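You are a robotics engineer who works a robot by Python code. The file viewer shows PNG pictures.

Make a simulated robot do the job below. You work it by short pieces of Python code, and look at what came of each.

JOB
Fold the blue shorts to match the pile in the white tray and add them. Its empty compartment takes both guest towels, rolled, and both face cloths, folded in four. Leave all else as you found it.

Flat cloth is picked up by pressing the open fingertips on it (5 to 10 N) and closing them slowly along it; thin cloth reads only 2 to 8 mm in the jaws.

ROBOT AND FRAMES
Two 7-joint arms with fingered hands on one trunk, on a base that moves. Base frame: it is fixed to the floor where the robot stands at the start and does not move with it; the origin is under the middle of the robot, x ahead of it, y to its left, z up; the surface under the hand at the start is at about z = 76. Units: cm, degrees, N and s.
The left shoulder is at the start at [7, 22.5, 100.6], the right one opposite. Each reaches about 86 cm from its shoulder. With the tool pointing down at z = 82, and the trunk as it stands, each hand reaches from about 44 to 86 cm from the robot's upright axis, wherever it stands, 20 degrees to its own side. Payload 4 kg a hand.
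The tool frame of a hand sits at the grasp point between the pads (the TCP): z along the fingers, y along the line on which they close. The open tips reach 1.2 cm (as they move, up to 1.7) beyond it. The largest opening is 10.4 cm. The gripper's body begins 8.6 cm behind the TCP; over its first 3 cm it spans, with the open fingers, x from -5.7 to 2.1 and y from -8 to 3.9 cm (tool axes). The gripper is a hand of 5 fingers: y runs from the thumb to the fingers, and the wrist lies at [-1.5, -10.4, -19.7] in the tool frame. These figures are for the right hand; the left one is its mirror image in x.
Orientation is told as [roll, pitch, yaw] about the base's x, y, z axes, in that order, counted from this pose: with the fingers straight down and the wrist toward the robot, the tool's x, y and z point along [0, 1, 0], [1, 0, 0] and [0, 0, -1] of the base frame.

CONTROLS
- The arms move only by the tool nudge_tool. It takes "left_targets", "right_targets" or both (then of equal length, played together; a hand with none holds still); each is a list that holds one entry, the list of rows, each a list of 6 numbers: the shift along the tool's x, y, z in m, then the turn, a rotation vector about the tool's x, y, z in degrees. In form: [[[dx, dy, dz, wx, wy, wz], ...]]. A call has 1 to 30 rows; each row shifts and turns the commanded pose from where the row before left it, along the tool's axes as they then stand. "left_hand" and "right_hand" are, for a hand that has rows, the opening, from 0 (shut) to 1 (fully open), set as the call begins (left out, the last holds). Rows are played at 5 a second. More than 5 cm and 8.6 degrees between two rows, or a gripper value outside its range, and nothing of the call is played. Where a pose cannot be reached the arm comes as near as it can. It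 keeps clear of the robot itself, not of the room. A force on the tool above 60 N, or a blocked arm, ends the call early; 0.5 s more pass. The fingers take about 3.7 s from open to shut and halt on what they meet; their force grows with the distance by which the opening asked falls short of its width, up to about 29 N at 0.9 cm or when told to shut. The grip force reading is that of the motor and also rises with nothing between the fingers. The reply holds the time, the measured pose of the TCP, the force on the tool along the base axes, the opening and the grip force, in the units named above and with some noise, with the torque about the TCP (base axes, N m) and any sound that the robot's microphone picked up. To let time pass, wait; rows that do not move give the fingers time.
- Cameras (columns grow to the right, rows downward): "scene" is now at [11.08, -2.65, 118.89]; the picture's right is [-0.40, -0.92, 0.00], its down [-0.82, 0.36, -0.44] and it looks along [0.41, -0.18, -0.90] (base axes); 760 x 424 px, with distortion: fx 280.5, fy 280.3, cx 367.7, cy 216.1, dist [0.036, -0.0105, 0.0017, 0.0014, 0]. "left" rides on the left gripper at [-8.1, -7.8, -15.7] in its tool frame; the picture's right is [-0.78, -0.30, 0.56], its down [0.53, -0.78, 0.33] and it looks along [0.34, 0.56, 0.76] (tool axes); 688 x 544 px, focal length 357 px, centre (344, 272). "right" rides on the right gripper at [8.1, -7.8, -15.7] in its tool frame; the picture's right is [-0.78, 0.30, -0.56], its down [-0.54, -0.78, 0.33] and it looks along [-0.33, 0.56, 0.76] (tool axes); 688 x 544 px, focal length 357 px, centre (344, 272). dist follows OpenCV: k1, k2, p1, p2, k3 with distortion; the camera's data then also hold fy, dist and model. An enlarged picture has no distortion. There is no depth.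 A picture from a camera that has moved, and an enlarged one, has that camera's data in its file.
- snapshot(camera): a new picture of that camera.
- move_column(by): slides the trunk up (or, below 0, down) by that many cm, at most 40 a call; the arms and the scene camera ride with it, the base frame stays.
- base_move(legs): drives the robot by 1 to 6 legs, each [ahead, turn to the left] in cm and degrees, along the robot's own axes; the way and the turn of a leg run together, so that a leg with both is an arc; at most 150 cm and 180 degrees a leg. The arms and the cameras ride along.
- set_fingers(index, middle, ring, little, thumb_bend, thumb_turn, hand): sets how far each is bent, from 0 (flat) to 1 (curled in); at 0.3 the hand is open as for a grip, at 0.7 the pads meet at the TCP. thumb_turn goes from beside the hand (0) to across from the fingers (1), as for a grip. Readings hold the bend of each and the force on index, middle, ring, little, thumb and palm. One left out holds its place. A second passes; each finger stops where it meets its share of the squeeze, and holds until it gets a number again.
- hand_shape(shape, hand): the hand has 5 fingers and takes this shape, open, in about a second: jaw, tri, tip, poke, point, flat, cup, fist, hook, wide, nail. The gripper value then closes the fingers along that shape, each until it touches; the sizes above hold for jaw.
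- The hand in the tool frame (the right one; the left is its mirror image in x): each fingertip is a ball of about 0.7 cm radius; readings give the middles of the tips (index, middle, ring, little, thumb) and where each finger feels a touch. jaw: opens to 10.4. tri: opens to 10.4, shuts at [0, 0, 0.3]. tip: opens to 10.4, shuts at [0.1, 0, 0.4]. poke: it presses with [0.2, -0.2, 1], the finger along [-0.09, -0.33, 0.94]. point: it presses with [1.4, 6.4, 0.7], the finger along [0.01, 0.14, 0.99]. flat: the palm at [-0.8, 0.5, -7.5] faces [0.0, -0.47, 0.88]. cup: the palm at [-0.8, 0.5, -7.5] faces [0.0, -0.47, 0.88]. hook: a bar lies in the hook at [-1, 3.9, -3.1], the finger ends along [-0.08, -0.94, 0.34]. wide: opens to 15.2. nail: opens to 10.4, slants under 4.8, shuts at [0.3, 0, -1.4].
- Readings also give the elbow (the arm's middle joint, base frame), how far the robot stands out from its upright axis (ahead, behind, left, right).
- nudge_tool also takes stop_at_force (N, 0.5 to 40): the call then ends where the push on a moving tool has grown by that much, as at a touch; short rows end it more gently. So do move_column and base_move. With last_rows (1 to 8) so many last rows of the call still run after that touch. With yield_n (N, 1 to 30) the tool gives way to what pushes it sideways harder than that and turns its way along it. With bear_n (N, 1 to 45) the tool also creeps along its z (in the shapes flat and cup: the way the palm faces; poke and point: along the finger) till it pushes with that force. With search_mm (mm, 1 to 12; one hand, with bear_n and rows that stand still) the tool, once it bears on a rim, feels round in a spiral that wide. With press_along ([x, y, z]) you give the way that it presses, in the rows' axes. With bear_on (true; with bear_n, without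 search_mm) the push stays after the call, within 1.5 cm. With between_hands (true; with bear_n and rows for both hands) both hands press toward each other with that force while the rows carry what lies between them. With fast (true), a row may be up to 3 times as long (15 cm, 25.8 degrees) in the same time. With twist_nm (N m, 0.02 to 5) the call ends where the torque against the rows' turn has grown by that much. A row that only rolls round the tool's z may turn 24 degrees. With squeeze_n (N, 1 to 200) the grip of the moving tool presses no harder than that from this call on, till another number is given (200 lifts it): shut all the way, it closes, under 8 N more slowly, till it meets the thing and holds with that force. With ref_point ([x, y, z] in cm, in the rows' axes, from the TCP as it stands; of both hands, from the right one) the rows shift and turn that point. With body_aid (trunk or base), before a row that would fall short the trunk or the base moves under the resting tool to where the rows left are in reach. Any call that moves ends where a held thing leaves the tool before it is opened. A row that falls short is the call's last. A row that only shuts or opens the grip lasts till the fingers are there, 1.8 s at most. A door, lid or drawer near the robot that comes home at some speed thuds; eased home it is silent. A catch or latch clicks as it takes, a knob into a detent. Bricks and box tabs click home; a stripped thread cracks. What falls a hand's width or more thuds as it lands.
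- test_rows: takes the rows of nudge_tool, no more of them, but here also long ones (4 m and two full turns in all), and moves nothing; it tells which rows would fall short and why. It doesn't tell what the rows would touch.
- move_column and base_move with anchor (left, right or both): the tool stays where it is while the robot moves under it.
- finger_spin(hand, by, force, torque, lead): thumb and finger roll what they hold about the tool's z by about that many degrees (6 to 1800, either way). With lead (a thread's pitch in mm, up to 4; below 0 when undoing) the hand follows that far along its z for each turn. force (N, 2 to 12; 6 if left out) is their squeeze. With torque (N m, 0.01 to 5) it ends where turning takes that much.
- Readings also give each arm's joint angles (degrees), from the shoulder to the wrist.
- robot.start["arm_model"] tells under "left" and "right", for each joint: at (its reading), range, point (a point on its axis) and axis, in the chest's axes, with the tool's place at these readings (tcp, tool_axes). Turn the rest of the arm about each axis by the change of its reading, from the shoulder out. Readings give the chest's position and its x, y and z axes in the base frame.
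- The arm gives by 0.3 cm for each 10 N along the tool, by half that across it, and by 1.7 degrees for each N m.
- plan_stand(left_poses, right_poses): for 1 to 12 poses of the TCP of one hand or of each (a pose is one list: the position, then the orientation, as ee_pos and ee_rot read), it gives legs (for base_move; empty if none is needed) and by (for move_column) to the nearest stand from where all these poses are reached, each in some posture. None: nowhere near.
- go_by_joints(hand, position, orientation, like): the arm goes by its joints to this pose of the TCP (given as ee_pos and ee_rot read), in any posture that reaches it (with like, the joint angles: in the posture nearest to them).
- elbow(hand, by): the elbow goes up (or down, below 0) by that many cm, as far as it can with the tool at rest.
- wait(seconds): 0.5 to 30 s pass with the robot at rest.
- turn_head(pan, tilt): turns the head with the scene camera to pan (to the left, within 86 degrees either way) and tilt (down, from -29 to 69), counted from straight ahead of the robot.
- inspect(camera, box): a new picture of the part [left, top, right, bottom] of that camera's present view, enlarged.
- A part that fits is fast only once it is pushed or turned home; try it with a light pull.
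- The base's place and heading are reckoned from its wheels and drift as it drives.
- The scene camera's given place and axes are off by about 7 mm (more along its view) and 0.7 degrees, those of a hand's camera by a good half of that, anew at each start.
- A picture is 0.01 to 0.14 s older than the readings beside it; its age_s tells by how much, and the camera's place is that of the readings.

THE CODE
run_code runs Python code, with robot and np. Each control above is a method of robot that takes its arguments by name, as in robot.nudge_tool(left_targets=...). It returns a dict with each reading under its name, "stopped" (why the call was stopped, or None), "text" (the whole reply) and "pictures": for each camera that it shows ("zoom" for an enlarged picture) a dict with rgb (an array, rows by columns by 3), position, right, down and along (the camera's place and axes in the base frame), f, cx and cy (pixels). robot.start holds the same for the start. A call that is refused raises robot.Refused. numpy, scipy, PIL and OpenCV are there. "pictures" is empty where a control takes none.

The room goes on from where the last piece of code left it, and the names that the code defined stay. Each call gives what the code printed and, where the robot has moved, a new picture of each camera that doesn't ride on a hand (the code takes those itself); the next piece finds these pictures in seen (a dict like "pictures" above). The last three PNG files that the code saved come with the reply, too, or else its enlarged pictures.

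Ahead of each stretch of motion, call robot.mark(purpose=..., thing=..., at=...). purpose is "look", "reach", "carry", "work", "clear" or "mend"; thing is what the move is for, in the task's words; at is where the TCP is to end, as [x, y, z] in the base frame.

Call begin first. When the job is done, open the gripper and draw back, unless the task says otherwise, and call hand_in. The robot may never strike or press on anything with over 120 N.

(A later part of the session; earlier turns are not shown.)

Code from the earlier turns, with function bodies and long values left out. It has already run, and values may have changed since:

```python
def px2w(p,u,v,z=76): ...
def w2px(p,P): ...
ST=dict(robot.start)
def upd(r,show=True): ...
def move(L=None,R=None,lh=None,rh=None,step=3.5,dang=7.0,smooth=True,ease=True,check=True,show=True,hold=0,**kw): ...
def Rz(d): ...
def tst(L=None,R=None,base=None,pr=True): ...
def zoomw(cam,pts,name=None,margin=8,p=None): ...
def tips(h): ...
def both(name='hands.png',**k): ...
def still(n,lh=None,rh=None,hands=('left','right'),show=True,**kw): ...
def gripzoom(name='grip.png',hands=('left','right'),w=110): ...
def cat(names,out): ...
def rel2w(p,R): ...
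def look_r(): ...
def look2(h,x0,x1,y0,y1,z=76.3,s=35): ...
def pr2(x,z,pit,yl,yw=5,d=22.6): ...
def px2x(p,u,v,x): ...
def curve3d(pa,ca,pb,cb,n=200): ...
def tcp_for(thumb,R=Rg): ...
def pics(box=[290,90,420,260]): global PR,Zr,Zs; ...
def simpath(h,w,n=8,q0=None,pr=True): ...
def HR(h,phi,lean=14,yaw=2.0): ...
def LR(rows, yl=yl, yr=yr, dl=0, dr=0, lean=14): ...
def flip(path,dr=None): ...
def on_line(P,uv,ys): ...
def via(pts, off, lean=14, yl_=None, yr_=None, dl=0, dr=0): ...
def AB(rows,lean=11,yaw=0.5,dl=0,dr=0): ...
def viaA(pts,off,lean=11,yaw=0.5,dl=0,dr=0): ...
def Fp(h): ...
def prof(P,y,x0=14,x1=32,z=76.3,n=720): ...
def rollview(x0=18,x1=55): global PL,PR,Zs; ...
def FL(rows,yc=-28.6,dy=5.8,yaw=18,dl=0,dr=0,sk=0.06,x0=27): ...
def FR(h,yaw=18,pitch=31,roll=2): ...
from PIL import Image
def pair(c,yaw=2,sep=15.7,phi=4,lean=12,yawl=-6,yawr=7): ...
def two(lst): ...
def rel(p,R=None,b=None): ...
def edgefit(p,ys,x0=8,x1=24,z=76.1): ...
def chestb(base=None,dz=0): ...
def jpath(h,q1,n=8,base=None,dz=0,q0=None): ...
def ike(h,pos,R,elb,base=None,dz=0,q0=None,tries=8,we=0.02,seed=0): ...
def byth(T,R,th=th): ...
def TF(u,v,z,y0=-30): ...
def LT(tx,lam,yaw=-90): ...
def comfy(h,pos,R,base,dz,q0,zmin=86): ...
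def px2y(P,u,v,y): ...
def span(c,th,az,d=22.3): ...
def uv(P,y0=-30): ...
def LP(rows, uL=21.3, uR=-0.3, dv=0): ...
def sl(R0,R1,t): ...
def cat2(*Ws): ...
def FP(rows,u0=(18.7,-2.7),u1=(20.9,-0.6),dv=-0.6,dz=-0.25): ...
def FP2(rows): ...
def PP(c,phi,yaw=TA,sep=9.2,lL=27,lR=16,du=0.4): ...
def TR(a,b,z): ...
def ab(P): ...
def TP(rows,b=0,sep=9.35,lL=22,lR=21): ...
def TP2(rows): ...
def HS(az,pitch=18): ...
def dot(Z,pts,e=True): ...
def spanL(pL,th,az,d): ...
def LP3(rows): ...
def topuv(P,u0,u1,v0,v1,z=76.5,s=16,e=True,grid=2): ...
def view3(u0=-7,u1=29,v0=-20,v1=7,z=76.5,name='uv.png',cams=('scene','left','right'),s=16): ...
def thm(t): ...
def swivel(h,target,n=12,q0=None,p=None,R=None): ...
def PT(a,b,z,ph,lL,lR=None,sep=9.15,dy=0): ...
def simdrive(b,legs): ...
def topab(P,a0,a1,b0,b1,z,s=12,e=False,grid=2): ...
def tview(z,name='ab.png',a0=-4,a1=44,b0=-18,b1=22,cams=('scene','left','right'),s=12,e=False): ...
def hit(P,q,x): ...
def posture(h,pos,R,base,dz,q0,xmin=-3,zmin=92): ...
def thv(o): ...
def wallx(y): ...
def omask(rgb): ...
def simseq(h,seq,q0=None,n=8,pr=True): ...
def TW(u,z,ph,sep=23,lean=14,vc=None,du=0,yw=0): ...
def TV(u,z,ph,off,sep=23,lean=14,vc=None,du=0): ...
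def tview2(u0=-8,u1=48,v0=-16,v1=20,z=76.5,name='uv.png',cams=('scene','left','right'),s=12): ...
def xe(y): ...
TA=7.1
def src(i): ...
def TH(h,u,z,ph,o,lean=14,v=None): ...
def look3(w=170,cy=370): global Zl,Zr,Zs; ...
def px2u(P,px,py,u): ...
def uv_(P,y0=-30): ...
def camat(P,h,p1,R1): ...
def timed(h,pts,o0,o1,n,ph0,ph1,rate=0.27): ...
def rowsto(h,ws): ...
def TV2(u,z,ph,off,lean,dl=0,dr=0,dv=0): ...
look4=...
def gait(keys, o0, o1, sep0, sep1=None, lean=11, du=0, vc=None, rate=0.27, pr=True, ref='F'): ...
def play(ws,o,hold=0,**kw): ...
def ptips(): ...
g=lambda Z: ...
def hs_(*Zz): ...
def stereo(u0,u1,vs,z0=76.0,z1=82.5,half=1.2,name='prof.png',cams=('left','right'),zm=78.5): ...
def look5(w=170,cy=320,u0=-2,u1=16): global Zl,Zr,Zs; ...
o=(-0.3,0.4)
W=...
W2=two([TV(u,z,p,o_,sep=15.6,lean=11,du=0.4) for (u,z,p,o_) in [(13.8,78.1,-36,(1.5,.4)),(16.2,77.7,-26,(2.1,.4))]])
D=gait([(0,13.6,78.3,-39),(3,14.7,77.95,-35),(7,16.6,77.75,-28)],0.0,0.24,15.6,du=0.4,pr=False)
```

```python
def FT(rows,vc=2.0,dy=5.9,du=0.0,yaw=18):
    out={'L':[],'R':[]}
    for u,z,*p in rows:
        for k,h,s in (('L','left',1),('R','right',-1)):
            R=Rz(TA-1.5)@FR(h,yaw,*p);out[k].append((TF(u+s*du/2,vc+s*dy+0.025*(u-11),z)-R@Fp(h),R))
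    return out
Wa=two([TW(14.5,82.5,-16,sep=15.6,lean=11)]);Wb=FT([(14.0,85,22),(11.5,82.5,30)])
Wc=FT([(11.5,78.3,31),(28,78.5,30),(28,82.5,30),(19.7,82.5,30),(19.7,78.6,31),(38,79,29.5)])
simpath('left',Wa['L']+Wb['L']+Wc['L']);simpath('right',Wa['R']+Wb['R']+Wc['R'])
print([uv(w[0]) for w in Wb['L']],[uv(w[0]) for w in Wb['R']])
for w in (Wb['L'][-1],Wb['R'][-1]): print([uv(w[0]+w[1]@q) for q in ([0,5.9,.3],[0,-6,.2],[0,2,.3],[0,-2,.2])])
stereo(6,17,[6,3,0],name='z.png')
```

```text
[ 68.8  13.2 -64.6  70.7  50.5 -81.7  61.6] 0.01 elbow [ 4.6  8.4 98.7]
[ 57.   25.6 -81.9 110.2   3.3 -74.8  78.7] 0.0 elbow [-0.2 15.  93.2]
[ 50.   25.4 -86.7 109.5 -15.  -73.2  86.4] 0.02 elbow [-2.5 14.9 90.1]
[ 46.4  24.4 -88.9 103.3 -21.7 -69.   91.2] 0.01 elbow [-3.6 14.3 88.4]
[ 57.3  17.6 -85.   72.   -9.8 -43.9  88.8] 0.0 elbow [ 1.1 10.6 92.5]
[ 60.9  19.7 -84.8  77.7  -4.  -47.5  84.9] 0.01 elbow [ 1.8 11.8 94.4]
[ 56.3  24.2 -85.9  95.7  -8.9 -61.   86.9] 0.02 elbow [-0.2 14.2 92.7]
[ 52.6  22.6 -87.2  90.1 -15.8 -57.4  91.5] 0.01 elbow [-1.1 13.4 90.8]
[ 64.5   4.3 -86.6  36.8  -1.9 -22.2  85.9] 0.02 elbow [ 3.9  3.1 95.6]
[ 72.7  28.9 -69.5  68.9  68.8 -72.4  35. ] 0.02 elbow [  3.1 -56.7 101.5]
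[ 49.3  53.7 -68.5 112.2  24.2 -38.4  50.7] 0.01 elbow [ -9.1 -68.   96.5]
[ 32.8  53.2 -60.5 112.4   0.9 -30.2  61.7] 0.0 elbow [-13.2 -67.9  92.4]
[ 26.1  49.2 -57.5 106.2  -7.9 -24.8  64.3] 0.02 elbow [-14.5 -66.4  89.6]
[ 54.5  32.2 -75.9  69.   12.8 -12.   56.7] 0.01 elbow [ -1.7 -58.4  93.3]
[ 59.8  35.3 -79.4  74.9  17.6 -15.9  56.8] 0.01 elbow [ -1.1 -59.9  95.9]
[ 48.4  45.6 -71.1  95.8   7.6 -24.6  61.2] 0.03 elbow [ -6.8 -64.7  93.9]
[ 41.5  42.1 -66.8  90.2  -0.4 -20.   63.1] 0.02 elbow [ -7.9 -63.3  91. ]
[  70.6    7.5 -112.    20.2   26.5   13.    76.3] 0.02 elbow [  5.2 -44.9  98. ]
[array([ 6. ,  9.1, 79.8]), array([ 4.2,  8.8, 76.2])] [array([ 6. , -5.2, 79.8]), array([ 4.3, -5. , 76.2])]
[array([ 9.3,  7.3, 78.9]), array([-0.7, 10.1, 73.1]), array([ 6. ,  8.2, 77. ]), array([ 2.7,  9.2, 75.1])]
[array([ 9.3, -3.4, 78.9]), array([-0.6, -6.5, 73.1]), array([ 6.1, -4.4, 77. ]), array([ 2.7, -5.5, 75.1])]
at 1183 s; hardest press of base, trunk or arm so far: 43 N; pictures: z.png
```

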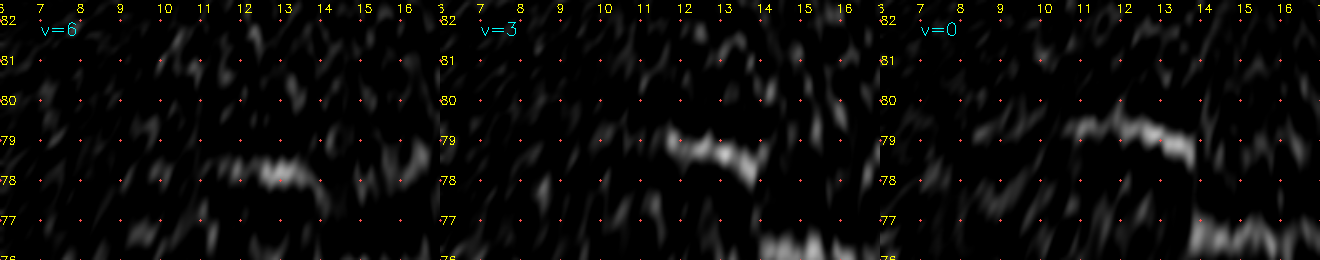

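```python
Wa=two([TW(14.3,82.3,-17,sep=15.6,lean=11)]);Wb=FT([(13.6,86.3,22)])
W=dict(L=Wa['L']+Wb['L'],R=Wa['R']+Wb['R'])
robot.mark(purpose='reach',thing='top of the orange roll',at=FT([(11.3,78.3,31)])['R'][0][0].round(1).tolist())
r=move(**W,step=2.0,dang=8,show=False)
upd(robot.hand_shape(shape='flat',hand='left'),False);upd(robot.hand_shape(shape='flat',hand='right'),False)
r=move(**FT([(11.6,82,29),(11.4,78.35,31)]),step=1.6,dang=6)
ptips();print(ST['left_joint angles'],ST['right_joint angles'])
look4(4,22)
```

```text
t 1189.4 stopped: None base [-32.49, -20.18, 0.4] chest z 109.72
  L [21.05, -20.81, 72.02] [-2.1, -31.1, -8.8] F [-1.9, -1.0, 5.4] open 0.0 grip 0.1 [0.0, 0.0, 0.0, 0.0, 0.0, 0.1]
  R [22.72, -34.38, 71.97] [2.2, -31.0, 25.3] F [0.4, 0.2, 2.2] open 9.6 grip 0.1 [0.1, 0.0, 0.1, 0.0, 0.0, 0.1]
  > left joints allow a turn about the tool's z of: [240.0, -100.0]
  > right joints allow a turn about the tool's z of: [130.0, -290.0]
  > hardest press of base, trunk or arm so far: 43 N
  > stops so far: 2
[[10.6, 5.8, 79.2], [12.3, 7.6, 78.6], [11.9, 9.9, 78.7], [10.3, 12.9, 79.0], [5.5, 4.4, 79.1]] [[10.5, -1.7, 78.9], [12.3, -3.5, 79.0], [12.0, -5.8, 78.9], [10.4, -8.9, 78.8], [5.2, -0.5, 78.9]]
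[46.3, 24.5, -88.9, 103.6, -22.0, -69.3, 91.0] [24.9, 49.0, -56.1, 106.4, -6.6, -24.4, 62.1]
at 1190 s; hardest press of base, trunk or arm so far: 43 N; pictures: scene, z.png, hands.png, uv.png
```

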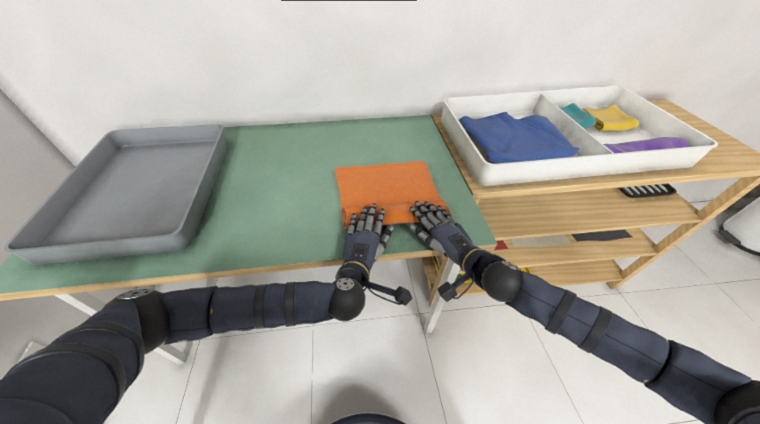

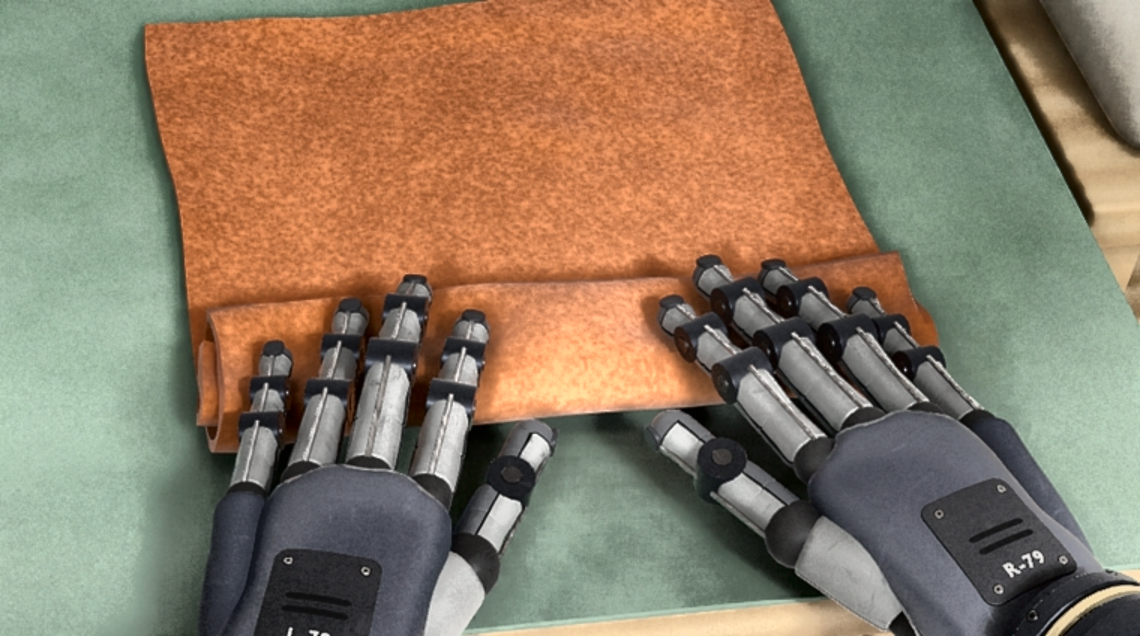

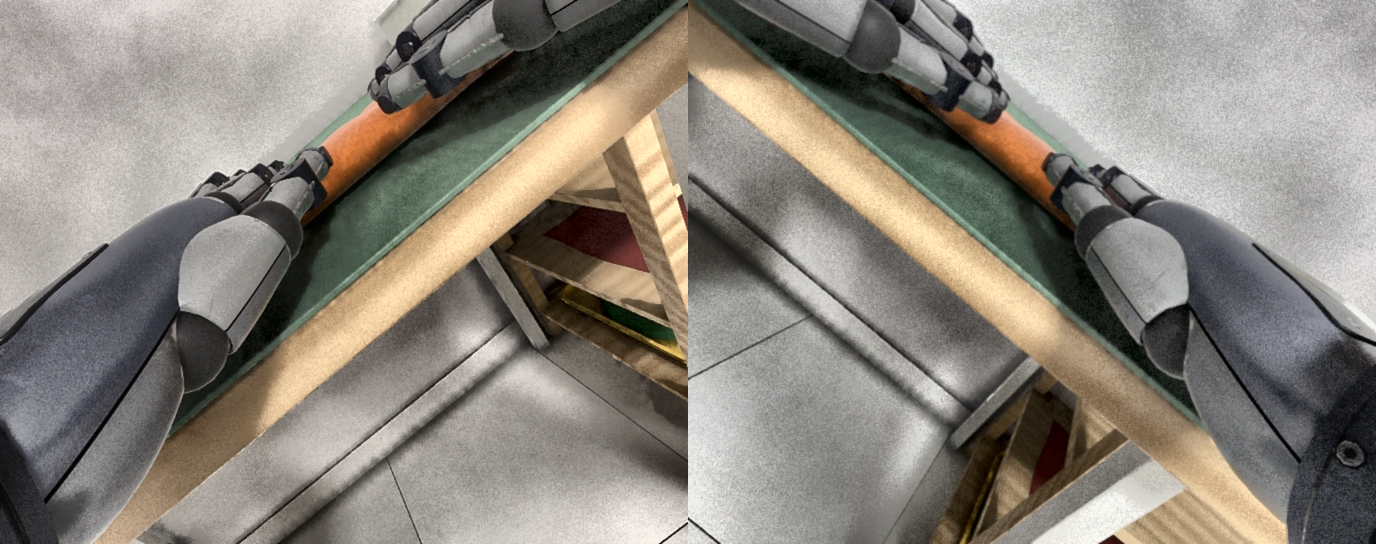

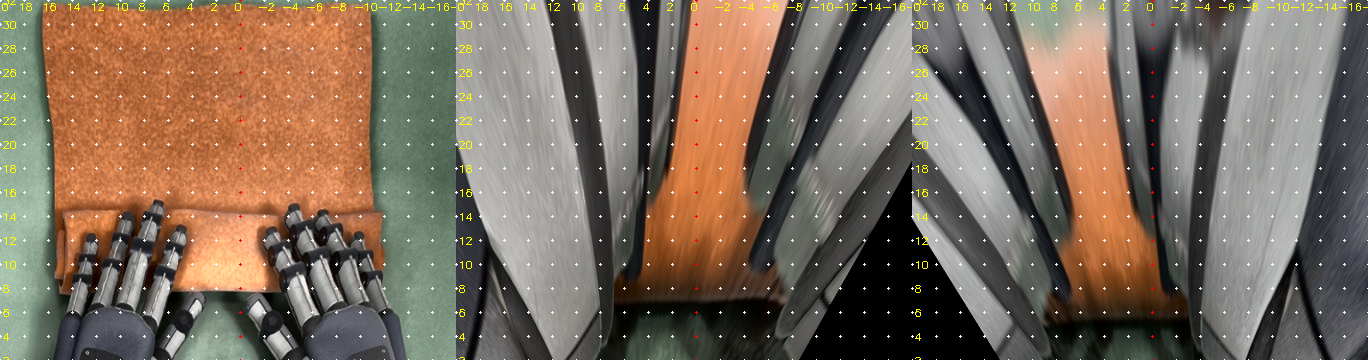

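```python
W=FT([(19.5,78.45,30.5),(27.5,78.65,30)])
robot.mark(purpose='work',thing='roll the orange guest towel',at=W['R'][-1][0].round(1).tolist())
r=move(**W,step=1.1);print(ST['left_joint angles'],ST['right_joint angles'])
Zs=zoomw('scene',[TF(12,20,76),TF(12,-16,76),TF(34,20,80),TF(34,-16,80)]);Image.fromarray(g(Zs)).resize((1140,636)).save('z.png')
view3(8,38,-18,20,77.5,'uv.png',cams=('scene',),s=18)
```

```text
t 1193.6 stopped: None base [-32.49, -20.18, 0.4] chest z 109.73
  L [36.94, -18.31, 72.35] [-2.3, -29.9, -8.8] F [-1.0, -2.5, 2.9] open 0.0 grip 0.1 [0.0, 0.0, 0.1, 0.0, 0.1, 0.0]
  R [38.64, -32.08, 72.42] [2.6, -30.0, 24.7] F [-2.2, 0.1, 0.9] open 9.6 grip 0.1 [0.0, 0.0, 0.1, 0.0, 0.0, 0.0]
  > left joints allow a turn about the tool's z of: [120.0, -100.0]
  > right joints allow a turn about the tool's z of: [150.0, -80.0]
  > hardest press of base, trunk or arm so far: 43 N
  > stops so far: 2
[56.6, 18.1, -84.1, 73.3, -9.9, -44.5, 87.9] [53.4, 32.9, -74.4, 70.6, 14.0, -12.8, 54.7]
at 1194 s; hardest press of base, trunk or arm so far: 43 N; pictures: scene, z.png, uv.png
```

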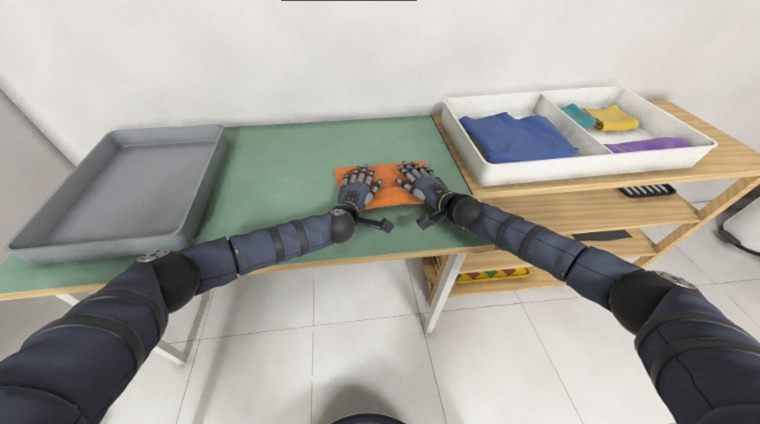

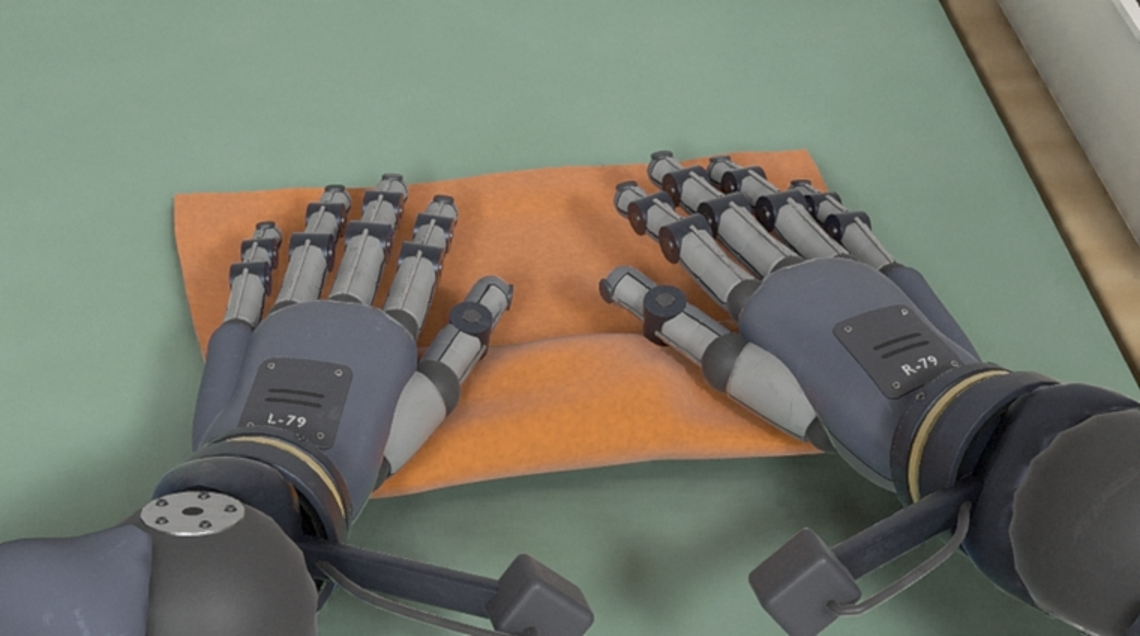

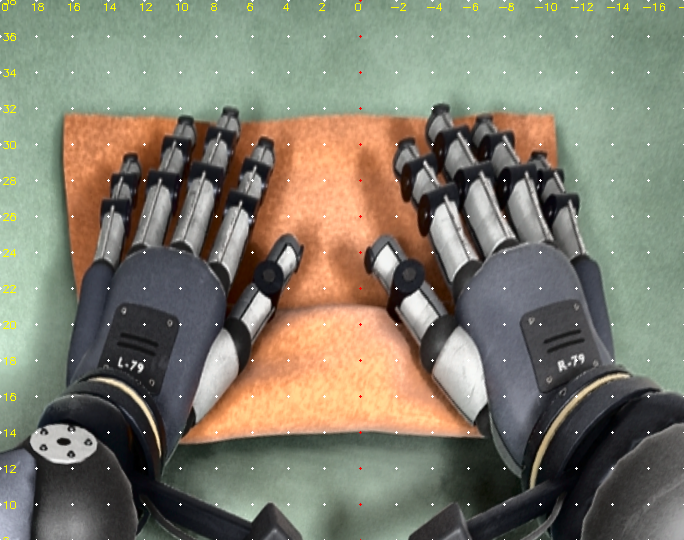

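```python
W=FT([(27.8,81.6,30),(23,83.4,29),(18.0,82.6,30)])
robot.mark(purpose='reach',thing='top of the orange roll',at=FT([(17.5,78.5,31)])['R'][0][0].round(1).tolist())
r=move(**W,step=1.9,dang=6)
Zs=zoomw('scene',[TF(10,20,76),TF(10,-16,76),TF(34,20,80),TF(34,-16,80)]);Image.fromarray(g(Zs)).resize((1140,636)).save('z.png')
view3(8,38,-18,20,77.5,'uv.png',cams=('scene',),s=18)
PL,PR=both(mark=False)
```

```text
t 1195.7 stopped: None base [-32.49, -20.18, 0.4] chest z 109.7
  L [27.53, -19.84, 76.3] [-2.5, -29.9, -8.5] F [-0.6, -0.6, 2.7] open 0.0 grip 0.1 [0.1, 0.1, 0.0, 0.0, 0.0, 0.0]
  R [29.29, -33.44, 76.28] [2.0, -29.9, 24.8] F [-0.3, -1.0, 0.9] open 9.6 grip 0.1 [0.0, 0.1, 0.0, 0.0, 0.1, 0.0]
  > left joints allow a turn about the tool's z of: [350.0, -120.0]
  > right joints allow a turn about the tool's z of: [150.0, -310.0]
  > hardest press of base, trunk or arm so far: 43 N
  > stops so far: 2
at 1196 s; hardest press of base, trunk or arm so far: 43 N; pictures: scene, z.png, uv.png, hands.png
```

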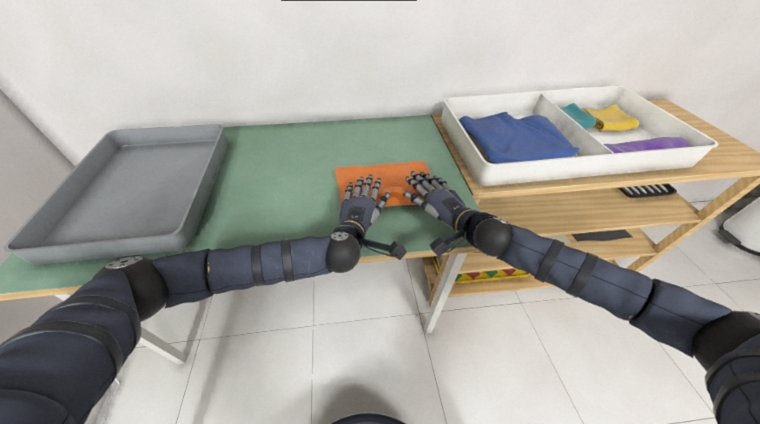

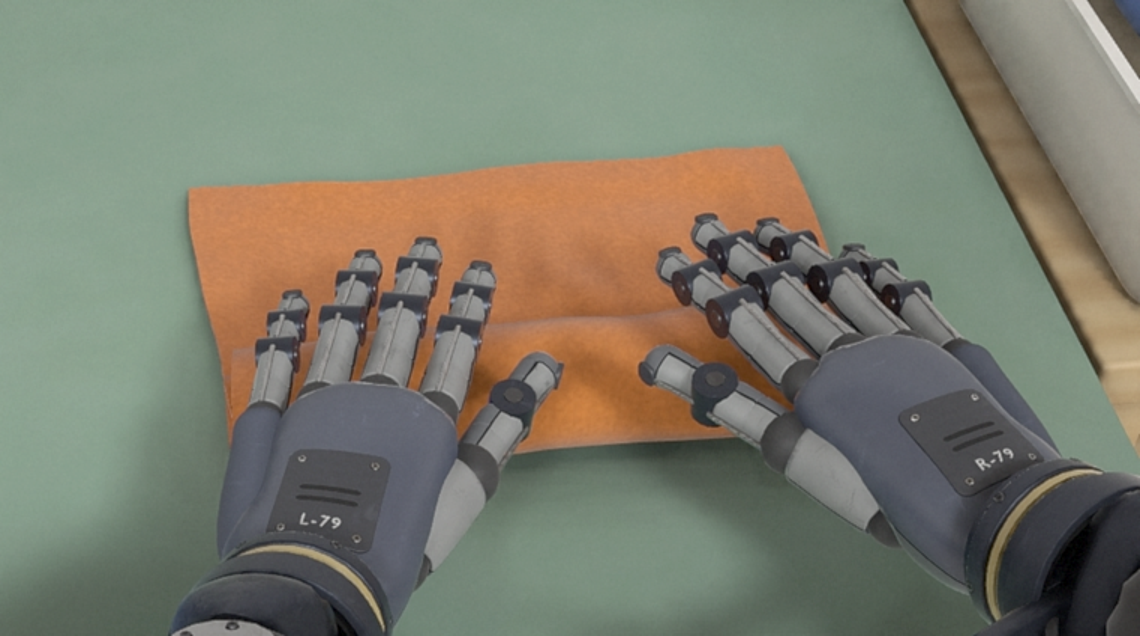

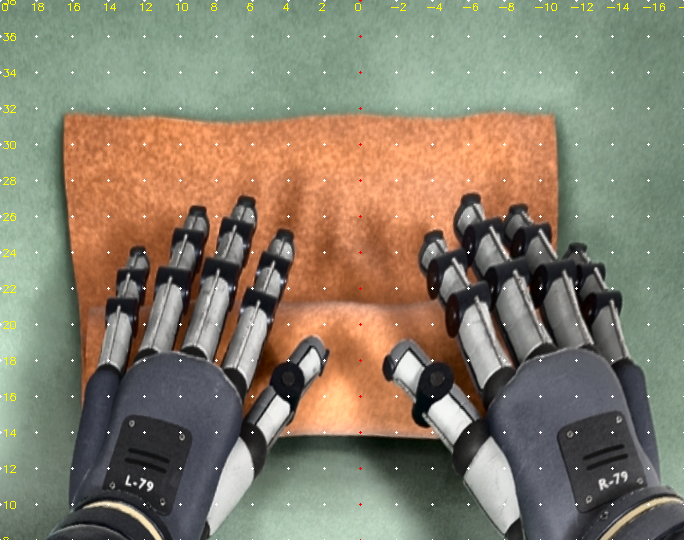

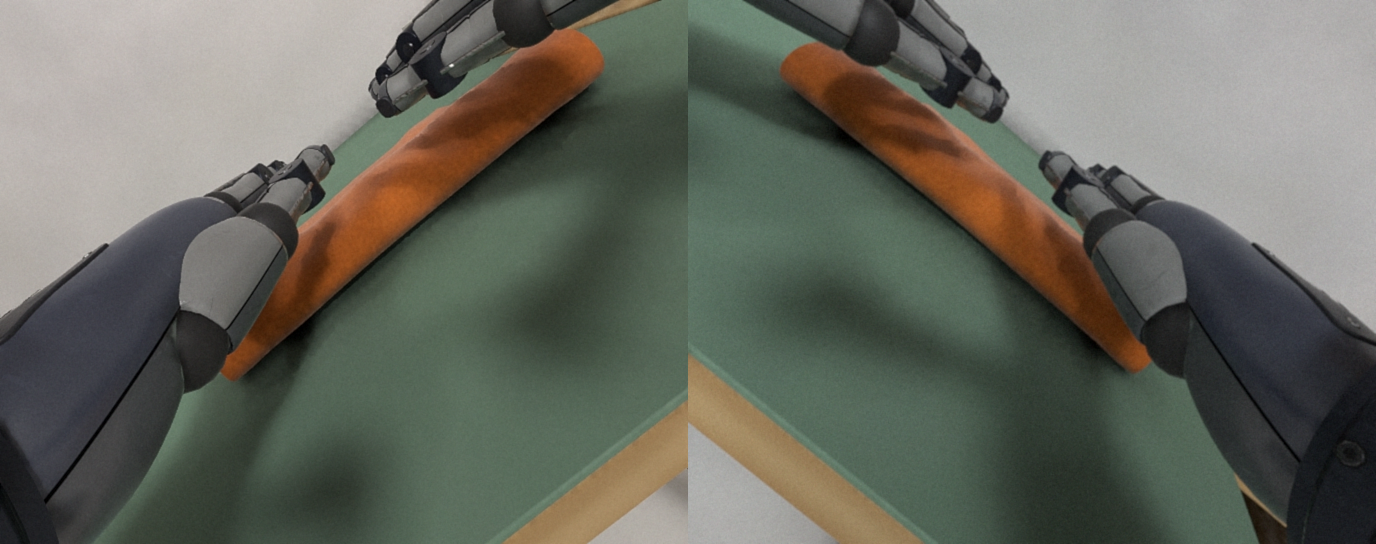

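```python
r=upd(robot.base_move(legs=[[15,0]],anchor='both'))
print(ST['left_joint angles'],ST['right_joint angles'],ST['left_elbow'],ST['right_elbow'])
Wd=FT([(17.7,80.6,30.5),(17.7,78.6,31)]);W=FT([(26.2,78.75,30.5),(34.7,78.95,30)])
simpath('left',Wd['L']+W['L']);simpath('right',Wd['R']+W['R'])
Zs=zoomw('scene',[TF(10,20,76),TF(10,-16,76),TF(34,20,80),TF(34,-16,80)]);Image.fromarray(g(Zs)).resize((1140,636)).save('z.png')
view3(8,38,-18,20,77.5,'uv.png',cams=('scene',),s=18)
```

```text
t 1199.5 stopped: None base [-17.32, -19.73, 0.6] chest z 109.71
  L [27.91, -19.77, 76.26] [-2.4, -29.9, -8.5] F [-0.9, -2.2, 2.9] open 0.0 grip 0.0 [0.1, 0.0, 0.0, 0.0, 0.0, 0.0]
  R [29.66, -33.33, 76.28] [2.0, -29.9, 24.9] F [1.1, -0.3, -0.1] open 9.6 grip 0.2 [0.1, 0.1, 0.1, 0.0, 0.0, 0.0]
  > hardest press of base, trunk or arm so far: 43 N
  > stops so far: 2
[45.6, 27.9, -92.7, 122.8, -22.4, -85.2, 88.3] [23.7, 59.1, -62.1, 127.3, -14.3, -38.5, 72.7] [10.7, 16.4, 88.6] [-1.8, -69.8, 93.2]
[ 43.6  27.7 -94.7 120.5 -26.2 -84.   90.4] 0.0 elbow [10.  16.3 87.8]
[ 42.1  27.5 -96.  117.3 -29.  -81.9  92.8] 0.0 elbow [ 9.4 16.1 87.2]
[ 48.6  28.3 -91.6 107.5 -20.5 -70.   93. ] 0.02 elbow [11.8 16.6 89.8]
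[ 54.3  26.4 -88.9  94.  -13.6 -57.6  92. ] 0.02 elbow [14.1 15.6 92. ]
[ 19.4  58.4 -61.1 125.1 -20.5 -35.8  75.9] 0.01 elbow [ -2.9 -69.6  92.3]
[ 16.4  56.4 -60.  121.7 -25.6 -33.4  78.3] 0.01 elbow [ -3.5 -69.   91.1]
[ 31.2  49.4 -64.9 108.8 -12.2 -29.7  71.4] 0.03 elbow [  2.5 -66.2  90.6]
[ 44.4  41.3 -70.8  92.4  -1.5 -24.2  66.5] 0.0 elbow [  8.6 -62.7  91.6]
at 1199 s; hardest press of base, trunk or arm so far: 43 N; pictures: scene, z.png, uv.png
```

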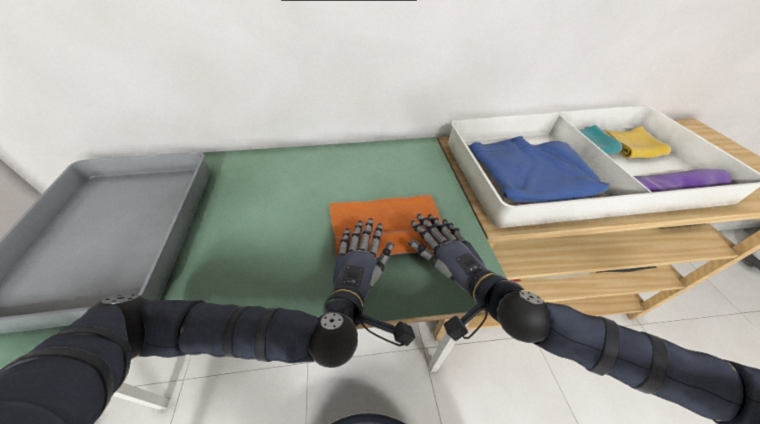

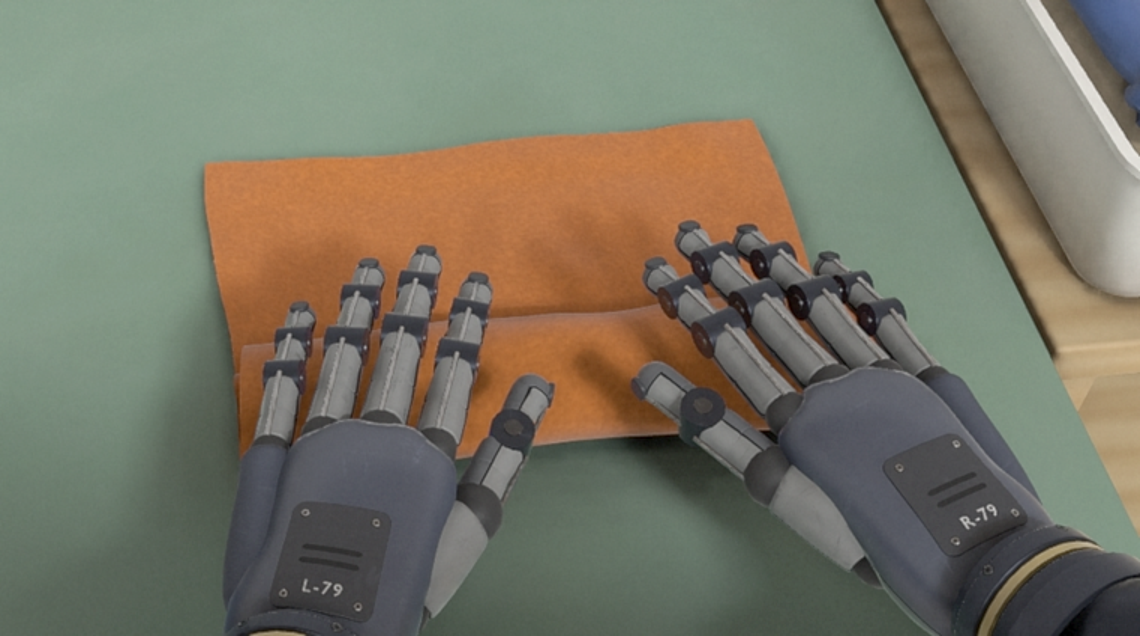

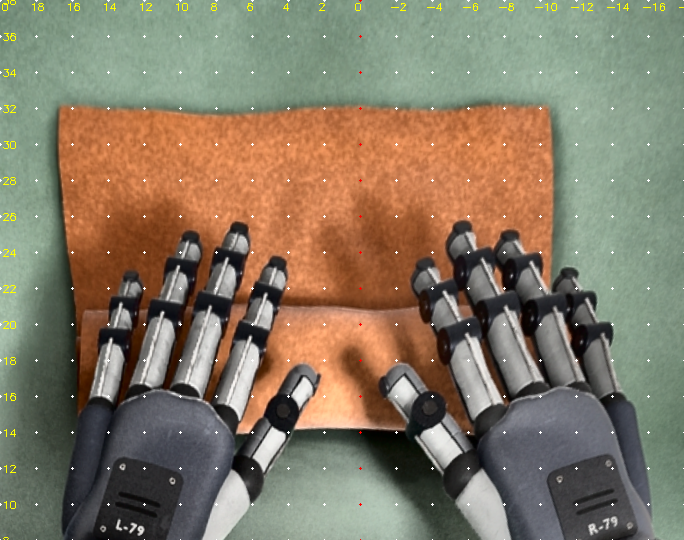

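```python
S=robot.snapshot(camera='scene')['pictures']['scene']
Zb=robot.inspect(camera='scene',box=[0,130,300,424])['pictures']['zoom'];Image.fromarray(Zb['rgb']).save('z.png');print(Zb['rgb'].shape)
for z in (82,84,86): print(z,[px2w(S,*q,z).round(1).tolist() for q in [(204,155),(175,225),(147,290)]])
print('foot',[px2w(S,*q,76.1).round(1).tolist() for q in [(210,180),(185,240),(163,297)]])
print(w2px(S,ST['left_elbow']))
```

```text
(422, 760, 3)
82 [[62.1, 27.0, 82.0], [36.2, 23.1, 82.0], [20.6, 20.9, 82.0]]
84 [[59.3, 25.1, 84.0], [34.5, 21.3, 84.0], [19.6, 19.2, 84.0]]
86 [[56.6, 23.1, 86.0], [32.9, 19.5, 86.0], [18.6, 17.5, 86.0]]
foot [[58.2, 26.3, 76.1], [36.5, 23.9, 76.1], [22.1, 21.9, 76.1]]
[113.88785237 332.66200671]
at 1199 s; hardest press of base, trunk or arm so far: 43 N; pictures: z.png
```

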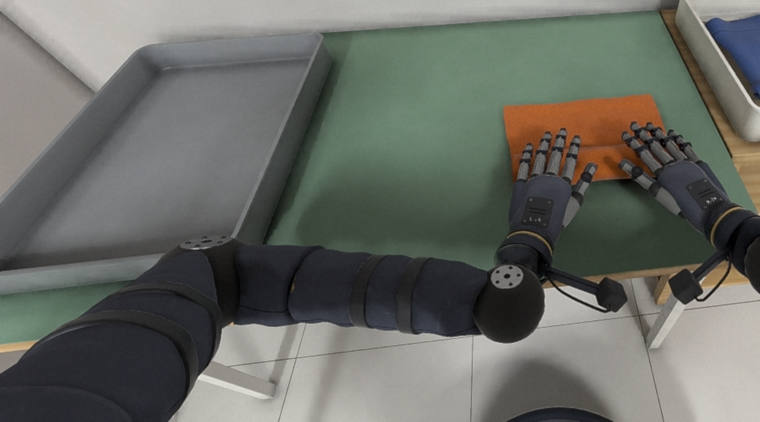

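```python
Wd=FT([(17.9,80.6,30.5),(17.8,78.6,31)],vc=2.1);W=FT([(26.3,78.75,30.5),(34.8,78.95,30)],vc=2.1)
r=move(**Wd,step=1.3,dang=6,show=False);print(ST['left_elbow'])
robot.mark(purpose='work',thing='roll the orange guest towel',at=W['R'][-1][0].round(1).tolist())
r=move(**W,step=1.1,show=False);print(ST['left_elbow'])
W=FT([(35.1,81.9,30),(30.3,83.7,29),(25.3,83.0,30)],vc=2.1)
robot.mark(purpose='reach',thing='top of the orange roll',at=FT([(24.8,78.9,31)])['R'][0][0].round(1).tolist())
r=move(**W,step=1.9,dang=6);print(ST['left_elbow'])
Zs=zoomw('scene',[TF(16,20,76),TF(16,-16,76),TF(38,20,80),TF(38,-16,80)]);Image.fromarray(g(Zs)).resize((1140,636)).save('z.png')
view3(12,42,-18,20,77.5,'uv.png',cams=('scene',),s=18)
PL,PR=both(mark=False)
```

```text
[9.1, 16.2, 87.0]
[14.0, 15.6, 92.0]
t 1207.0 stopped: None base [-17.33, -19.73, 0.6] chest z 109.72
  L [34.8, -18.55, 76.68] [-2.1, -29.7, -8.8] F [0.2, -0.4, 3.5] open 9.6 grip 0.0 [0.1, 0.1, 0.0, 0.1, 0.1, 0.0]
  R [36.49, -32.22, 76.59] [2.2, -29.9, 24.7] F [0.4, -0.3, 1.3] open 9.6 grip 0.1 [0.0, 0.0, 0.0, 0.0, 0.0, 0.0]
  > left joints allow a turn about the tool's z of: [240.0, -80.0]
  > right joints allow a turn about the tool's z of: [120.0, -300.0]
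  > hardest press of base, trunk or arm so far: 43 N
  > stops so far: 2
[12.8, 17.2, 91.5]
at 1207 s; hardest press of base, trunk or arm so far: 43 N; pictures: scene, z.png, uv.png, hands.png
```

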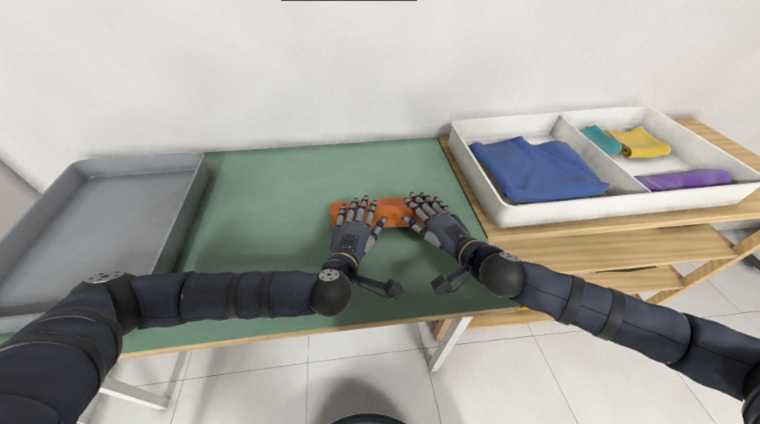

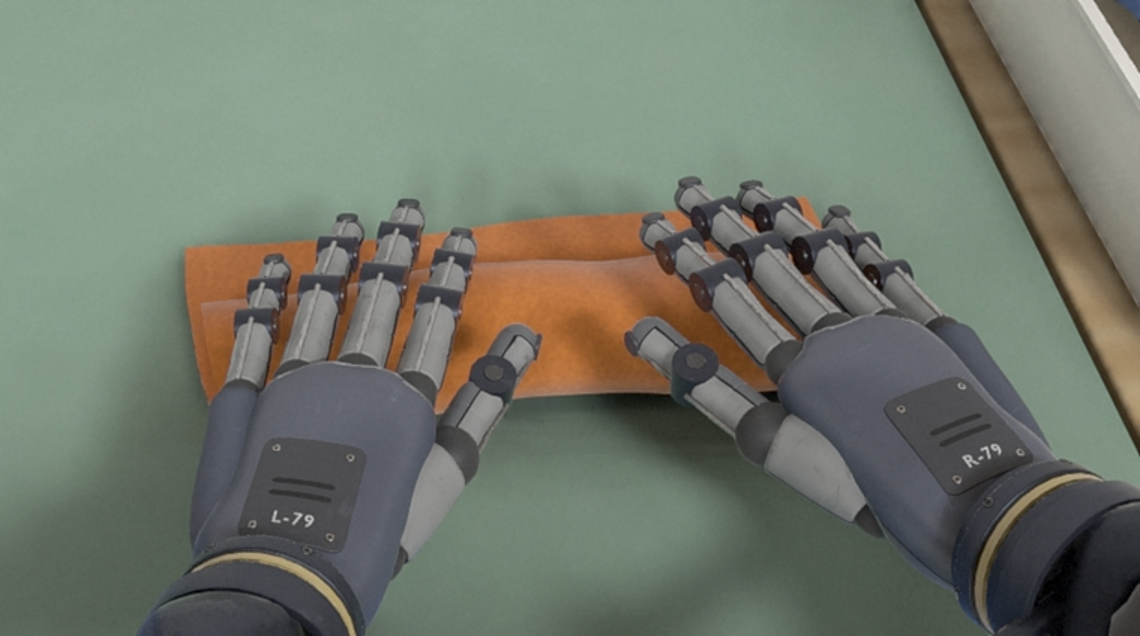

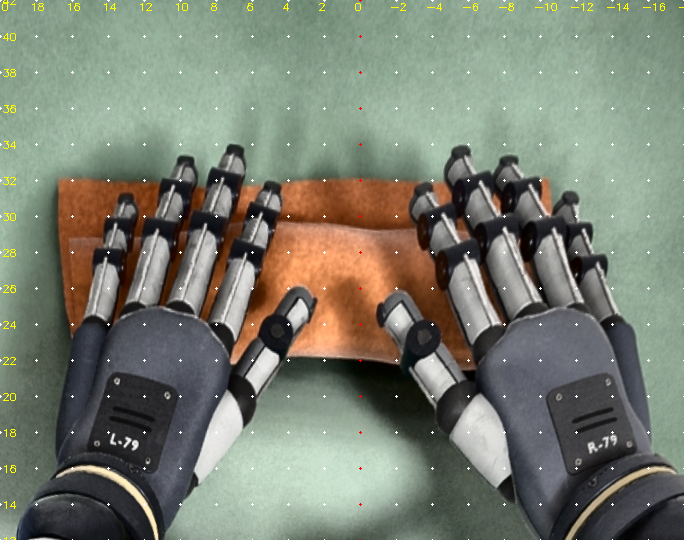

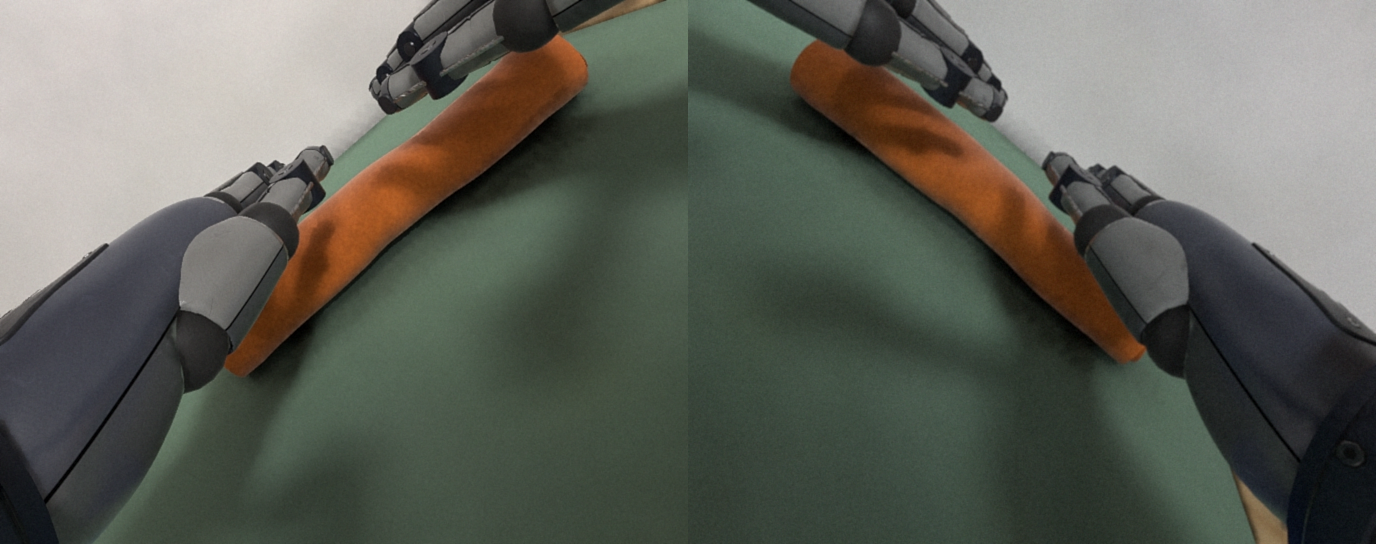

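```python
Wd=FT([(25.5,81.0,30.5),(25.5,78.9,31)],vc=2.2);W=FT([(33,79.05,30.5),(40.5,79.2,30)],vc=2.2)
simpath('right',Wd['R']+W['R'])
r=move(**Wd,step=1.3,dang=6,show=False)
robot.mark(purpose='work',thing='roll the orange guest towel',at=W['R'][-1][0].round(1).tolist())
r=move(**W,step=1.1,show=False);print(ST['right_joint angles'])
W=FT([(40.8,82.2,29.5),(40.5,86.5,24),(40,90.5,16)],vc=2.2,dy=6.2,yaw=15)
print([uv(w[0]) for w in W['L']])
Zs=zoomw('scene',[TF(22,20,76),TF(22,-16,76),TF(44,20,80),TF(44,-16,80)]);Image.fromarray(g(Zs)).resize((1140,636)).save('z.png')
view3(18,48,-18,20,77.5,'uv.png',cams=('scene',),s=18)
```

```text
[ 34.7  51.8 -67.5 113.2 -10.  -32.9  72.1] 0.01 elbow [  3.  -67.2  92.2]
[ 31.1  50.  -66.  110.  -14.9 -30.4  74.1] 0.01 elbow [  2.3 -66.5  90.8]
[ 42.5  43.  -70.6  96.1  -5.5 -25.6  69.7] 0.03 elbow [  7.5 -63.5  91.4]
[ 53.1  34.7 -76.6  78.7   3.3 -18.7  66.5] 0.0 elbow [ 12.7 -59.5  93.2]
[53.2, 34.6, -76.9, 78.1, 2.7, -18.2, 67.6]
[array([33.5,  9.6, 76. ]), array([32.6,  9.8, 81. ]), array([31.4, 10. , 86.2])]
at 1213 s; hardest press of base, trunk or arm so far: 43 N; pictures: scene, z.png, uv.png
```

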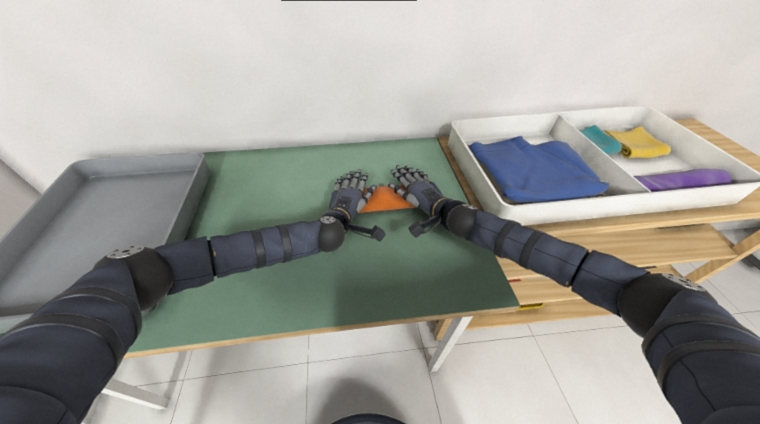

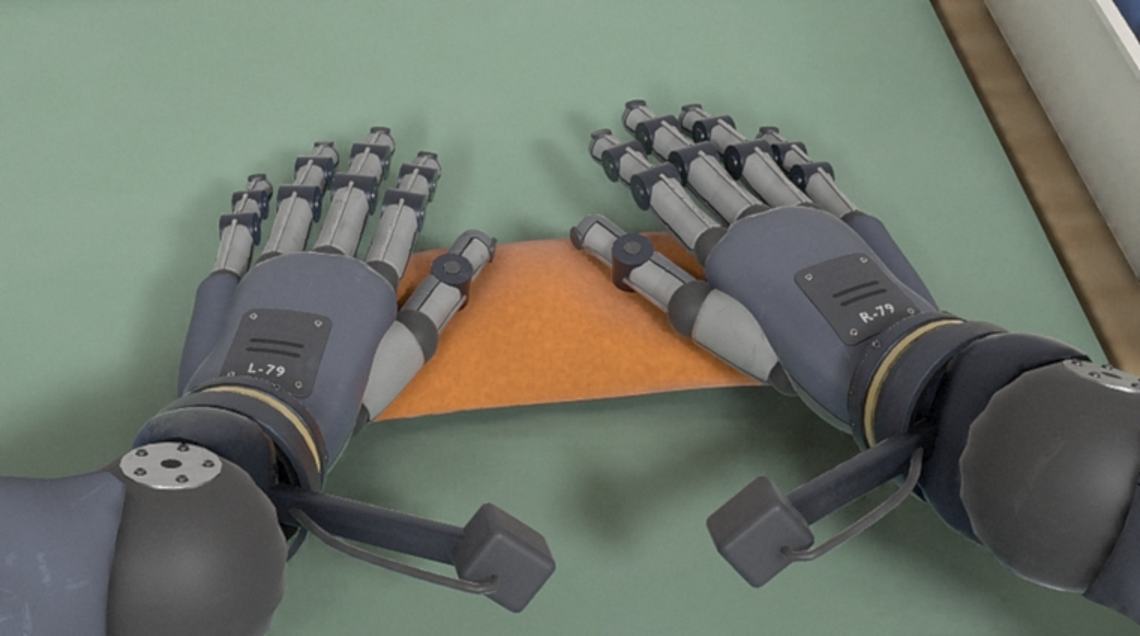

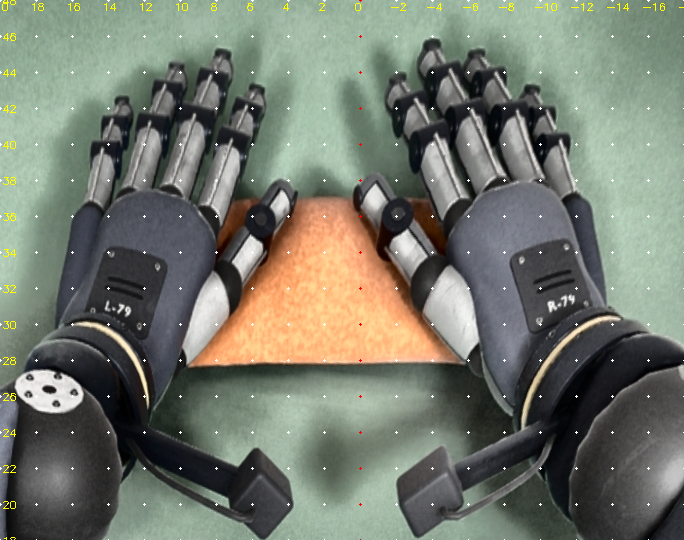

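```python
Wa=FT([(40.8,82.2,29.5),(40.6,86.5,23)],vc=2.4,dy=6.0,yaw=17);Wb=two([pair(TF(32.0,2.9,85.5),yaw=TA,sep=15.7,phi=8)])
W=dict(L=Wa['L']+Wb['L'],R=Wa['R']+Wb['R'])
simpath('left',W['L']);simpath('right',W['R'])
robot.mark(purpose='reach',thing='orange guest towel (rolled)',at=pair(TF(32.2,2.9,77.7),yaw=TA)[1][0].round(1).tolist())
r=move(**W,step=2.2,dang=6,show=False)
upd(robot.hand_shape(shape='jaw',hand='left'),False);upd(robot.hand_shape(shape='jaw',hand='right'))
look4(24,42,s=12);print(uv(PL['position']),uv(PR['position']),ST['left_joint angles'],ST['right_joint angles'])
```

```text
[ 62.   25.  -88.9  86.1  -4.5 -51.8  89.3] 0.0 elbow [16.5 14.8 95.3]
[ 70.   26.9 -88.3  91.9  13.5 -56.9  79.8] 0.02 elbow [17.8 15.8 99.4]
[ 76.   27.4 -82.3  90.   39.6 -62.5  74.8] 0.0 elbow [ 18.6  16.2 102.7]
[ 58.1  36.2 -79.9  82.5   7.9 -23.   66.5] 0.01 elbow [ 13.6 -60.2  95.3]
[ 73.1  39.  -90.7  88.4  29.1 -29.6  59.3] 0.03 elbow [ 15.5 -61.5 101.8]
[ 85.5  37.7 -95.3  84.8  63.7 -39.7  49.5] 0.0 elbow [ 17.  -60.9 107.4]
t 1217.7 stopped: None base [-17.33, -19.73, 0.6] chest z 109.99
  L [48.57, -15.27, 85.4] [-12.1, -8.0, 1.1] F [-1.8, -1.6, 4.1] open 10.4 grip 0.0 [0.0, 0.0, 0.0, 0.1, 0.0, 0.1]
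  R [50.33, -30.83, 85.49] [11.9, -7.7, 14.2] F [0.4, 0.6, -1.0] open 9.64 grip 0.1 [0.0, 0.0, 0.0, 0.0, 0.0, 0.1]
  > hardest press of base, trunk or arm so far: 43 N
  > stops so far: 2
[ 21.7   7.3 101.2] [ 21.5  -1.4 101.3] [75.4, 27.4, -82.0, 89.6, 39.2, -62.1, 74.5] [84.7, 37.5, -94.4, 84.7, 63.4, -40.2, 49.1]
at 1218 s; hardest press of base, trunk or arm so far: 43 N; pictures: scene, z.png, hands.png, uv.png
```

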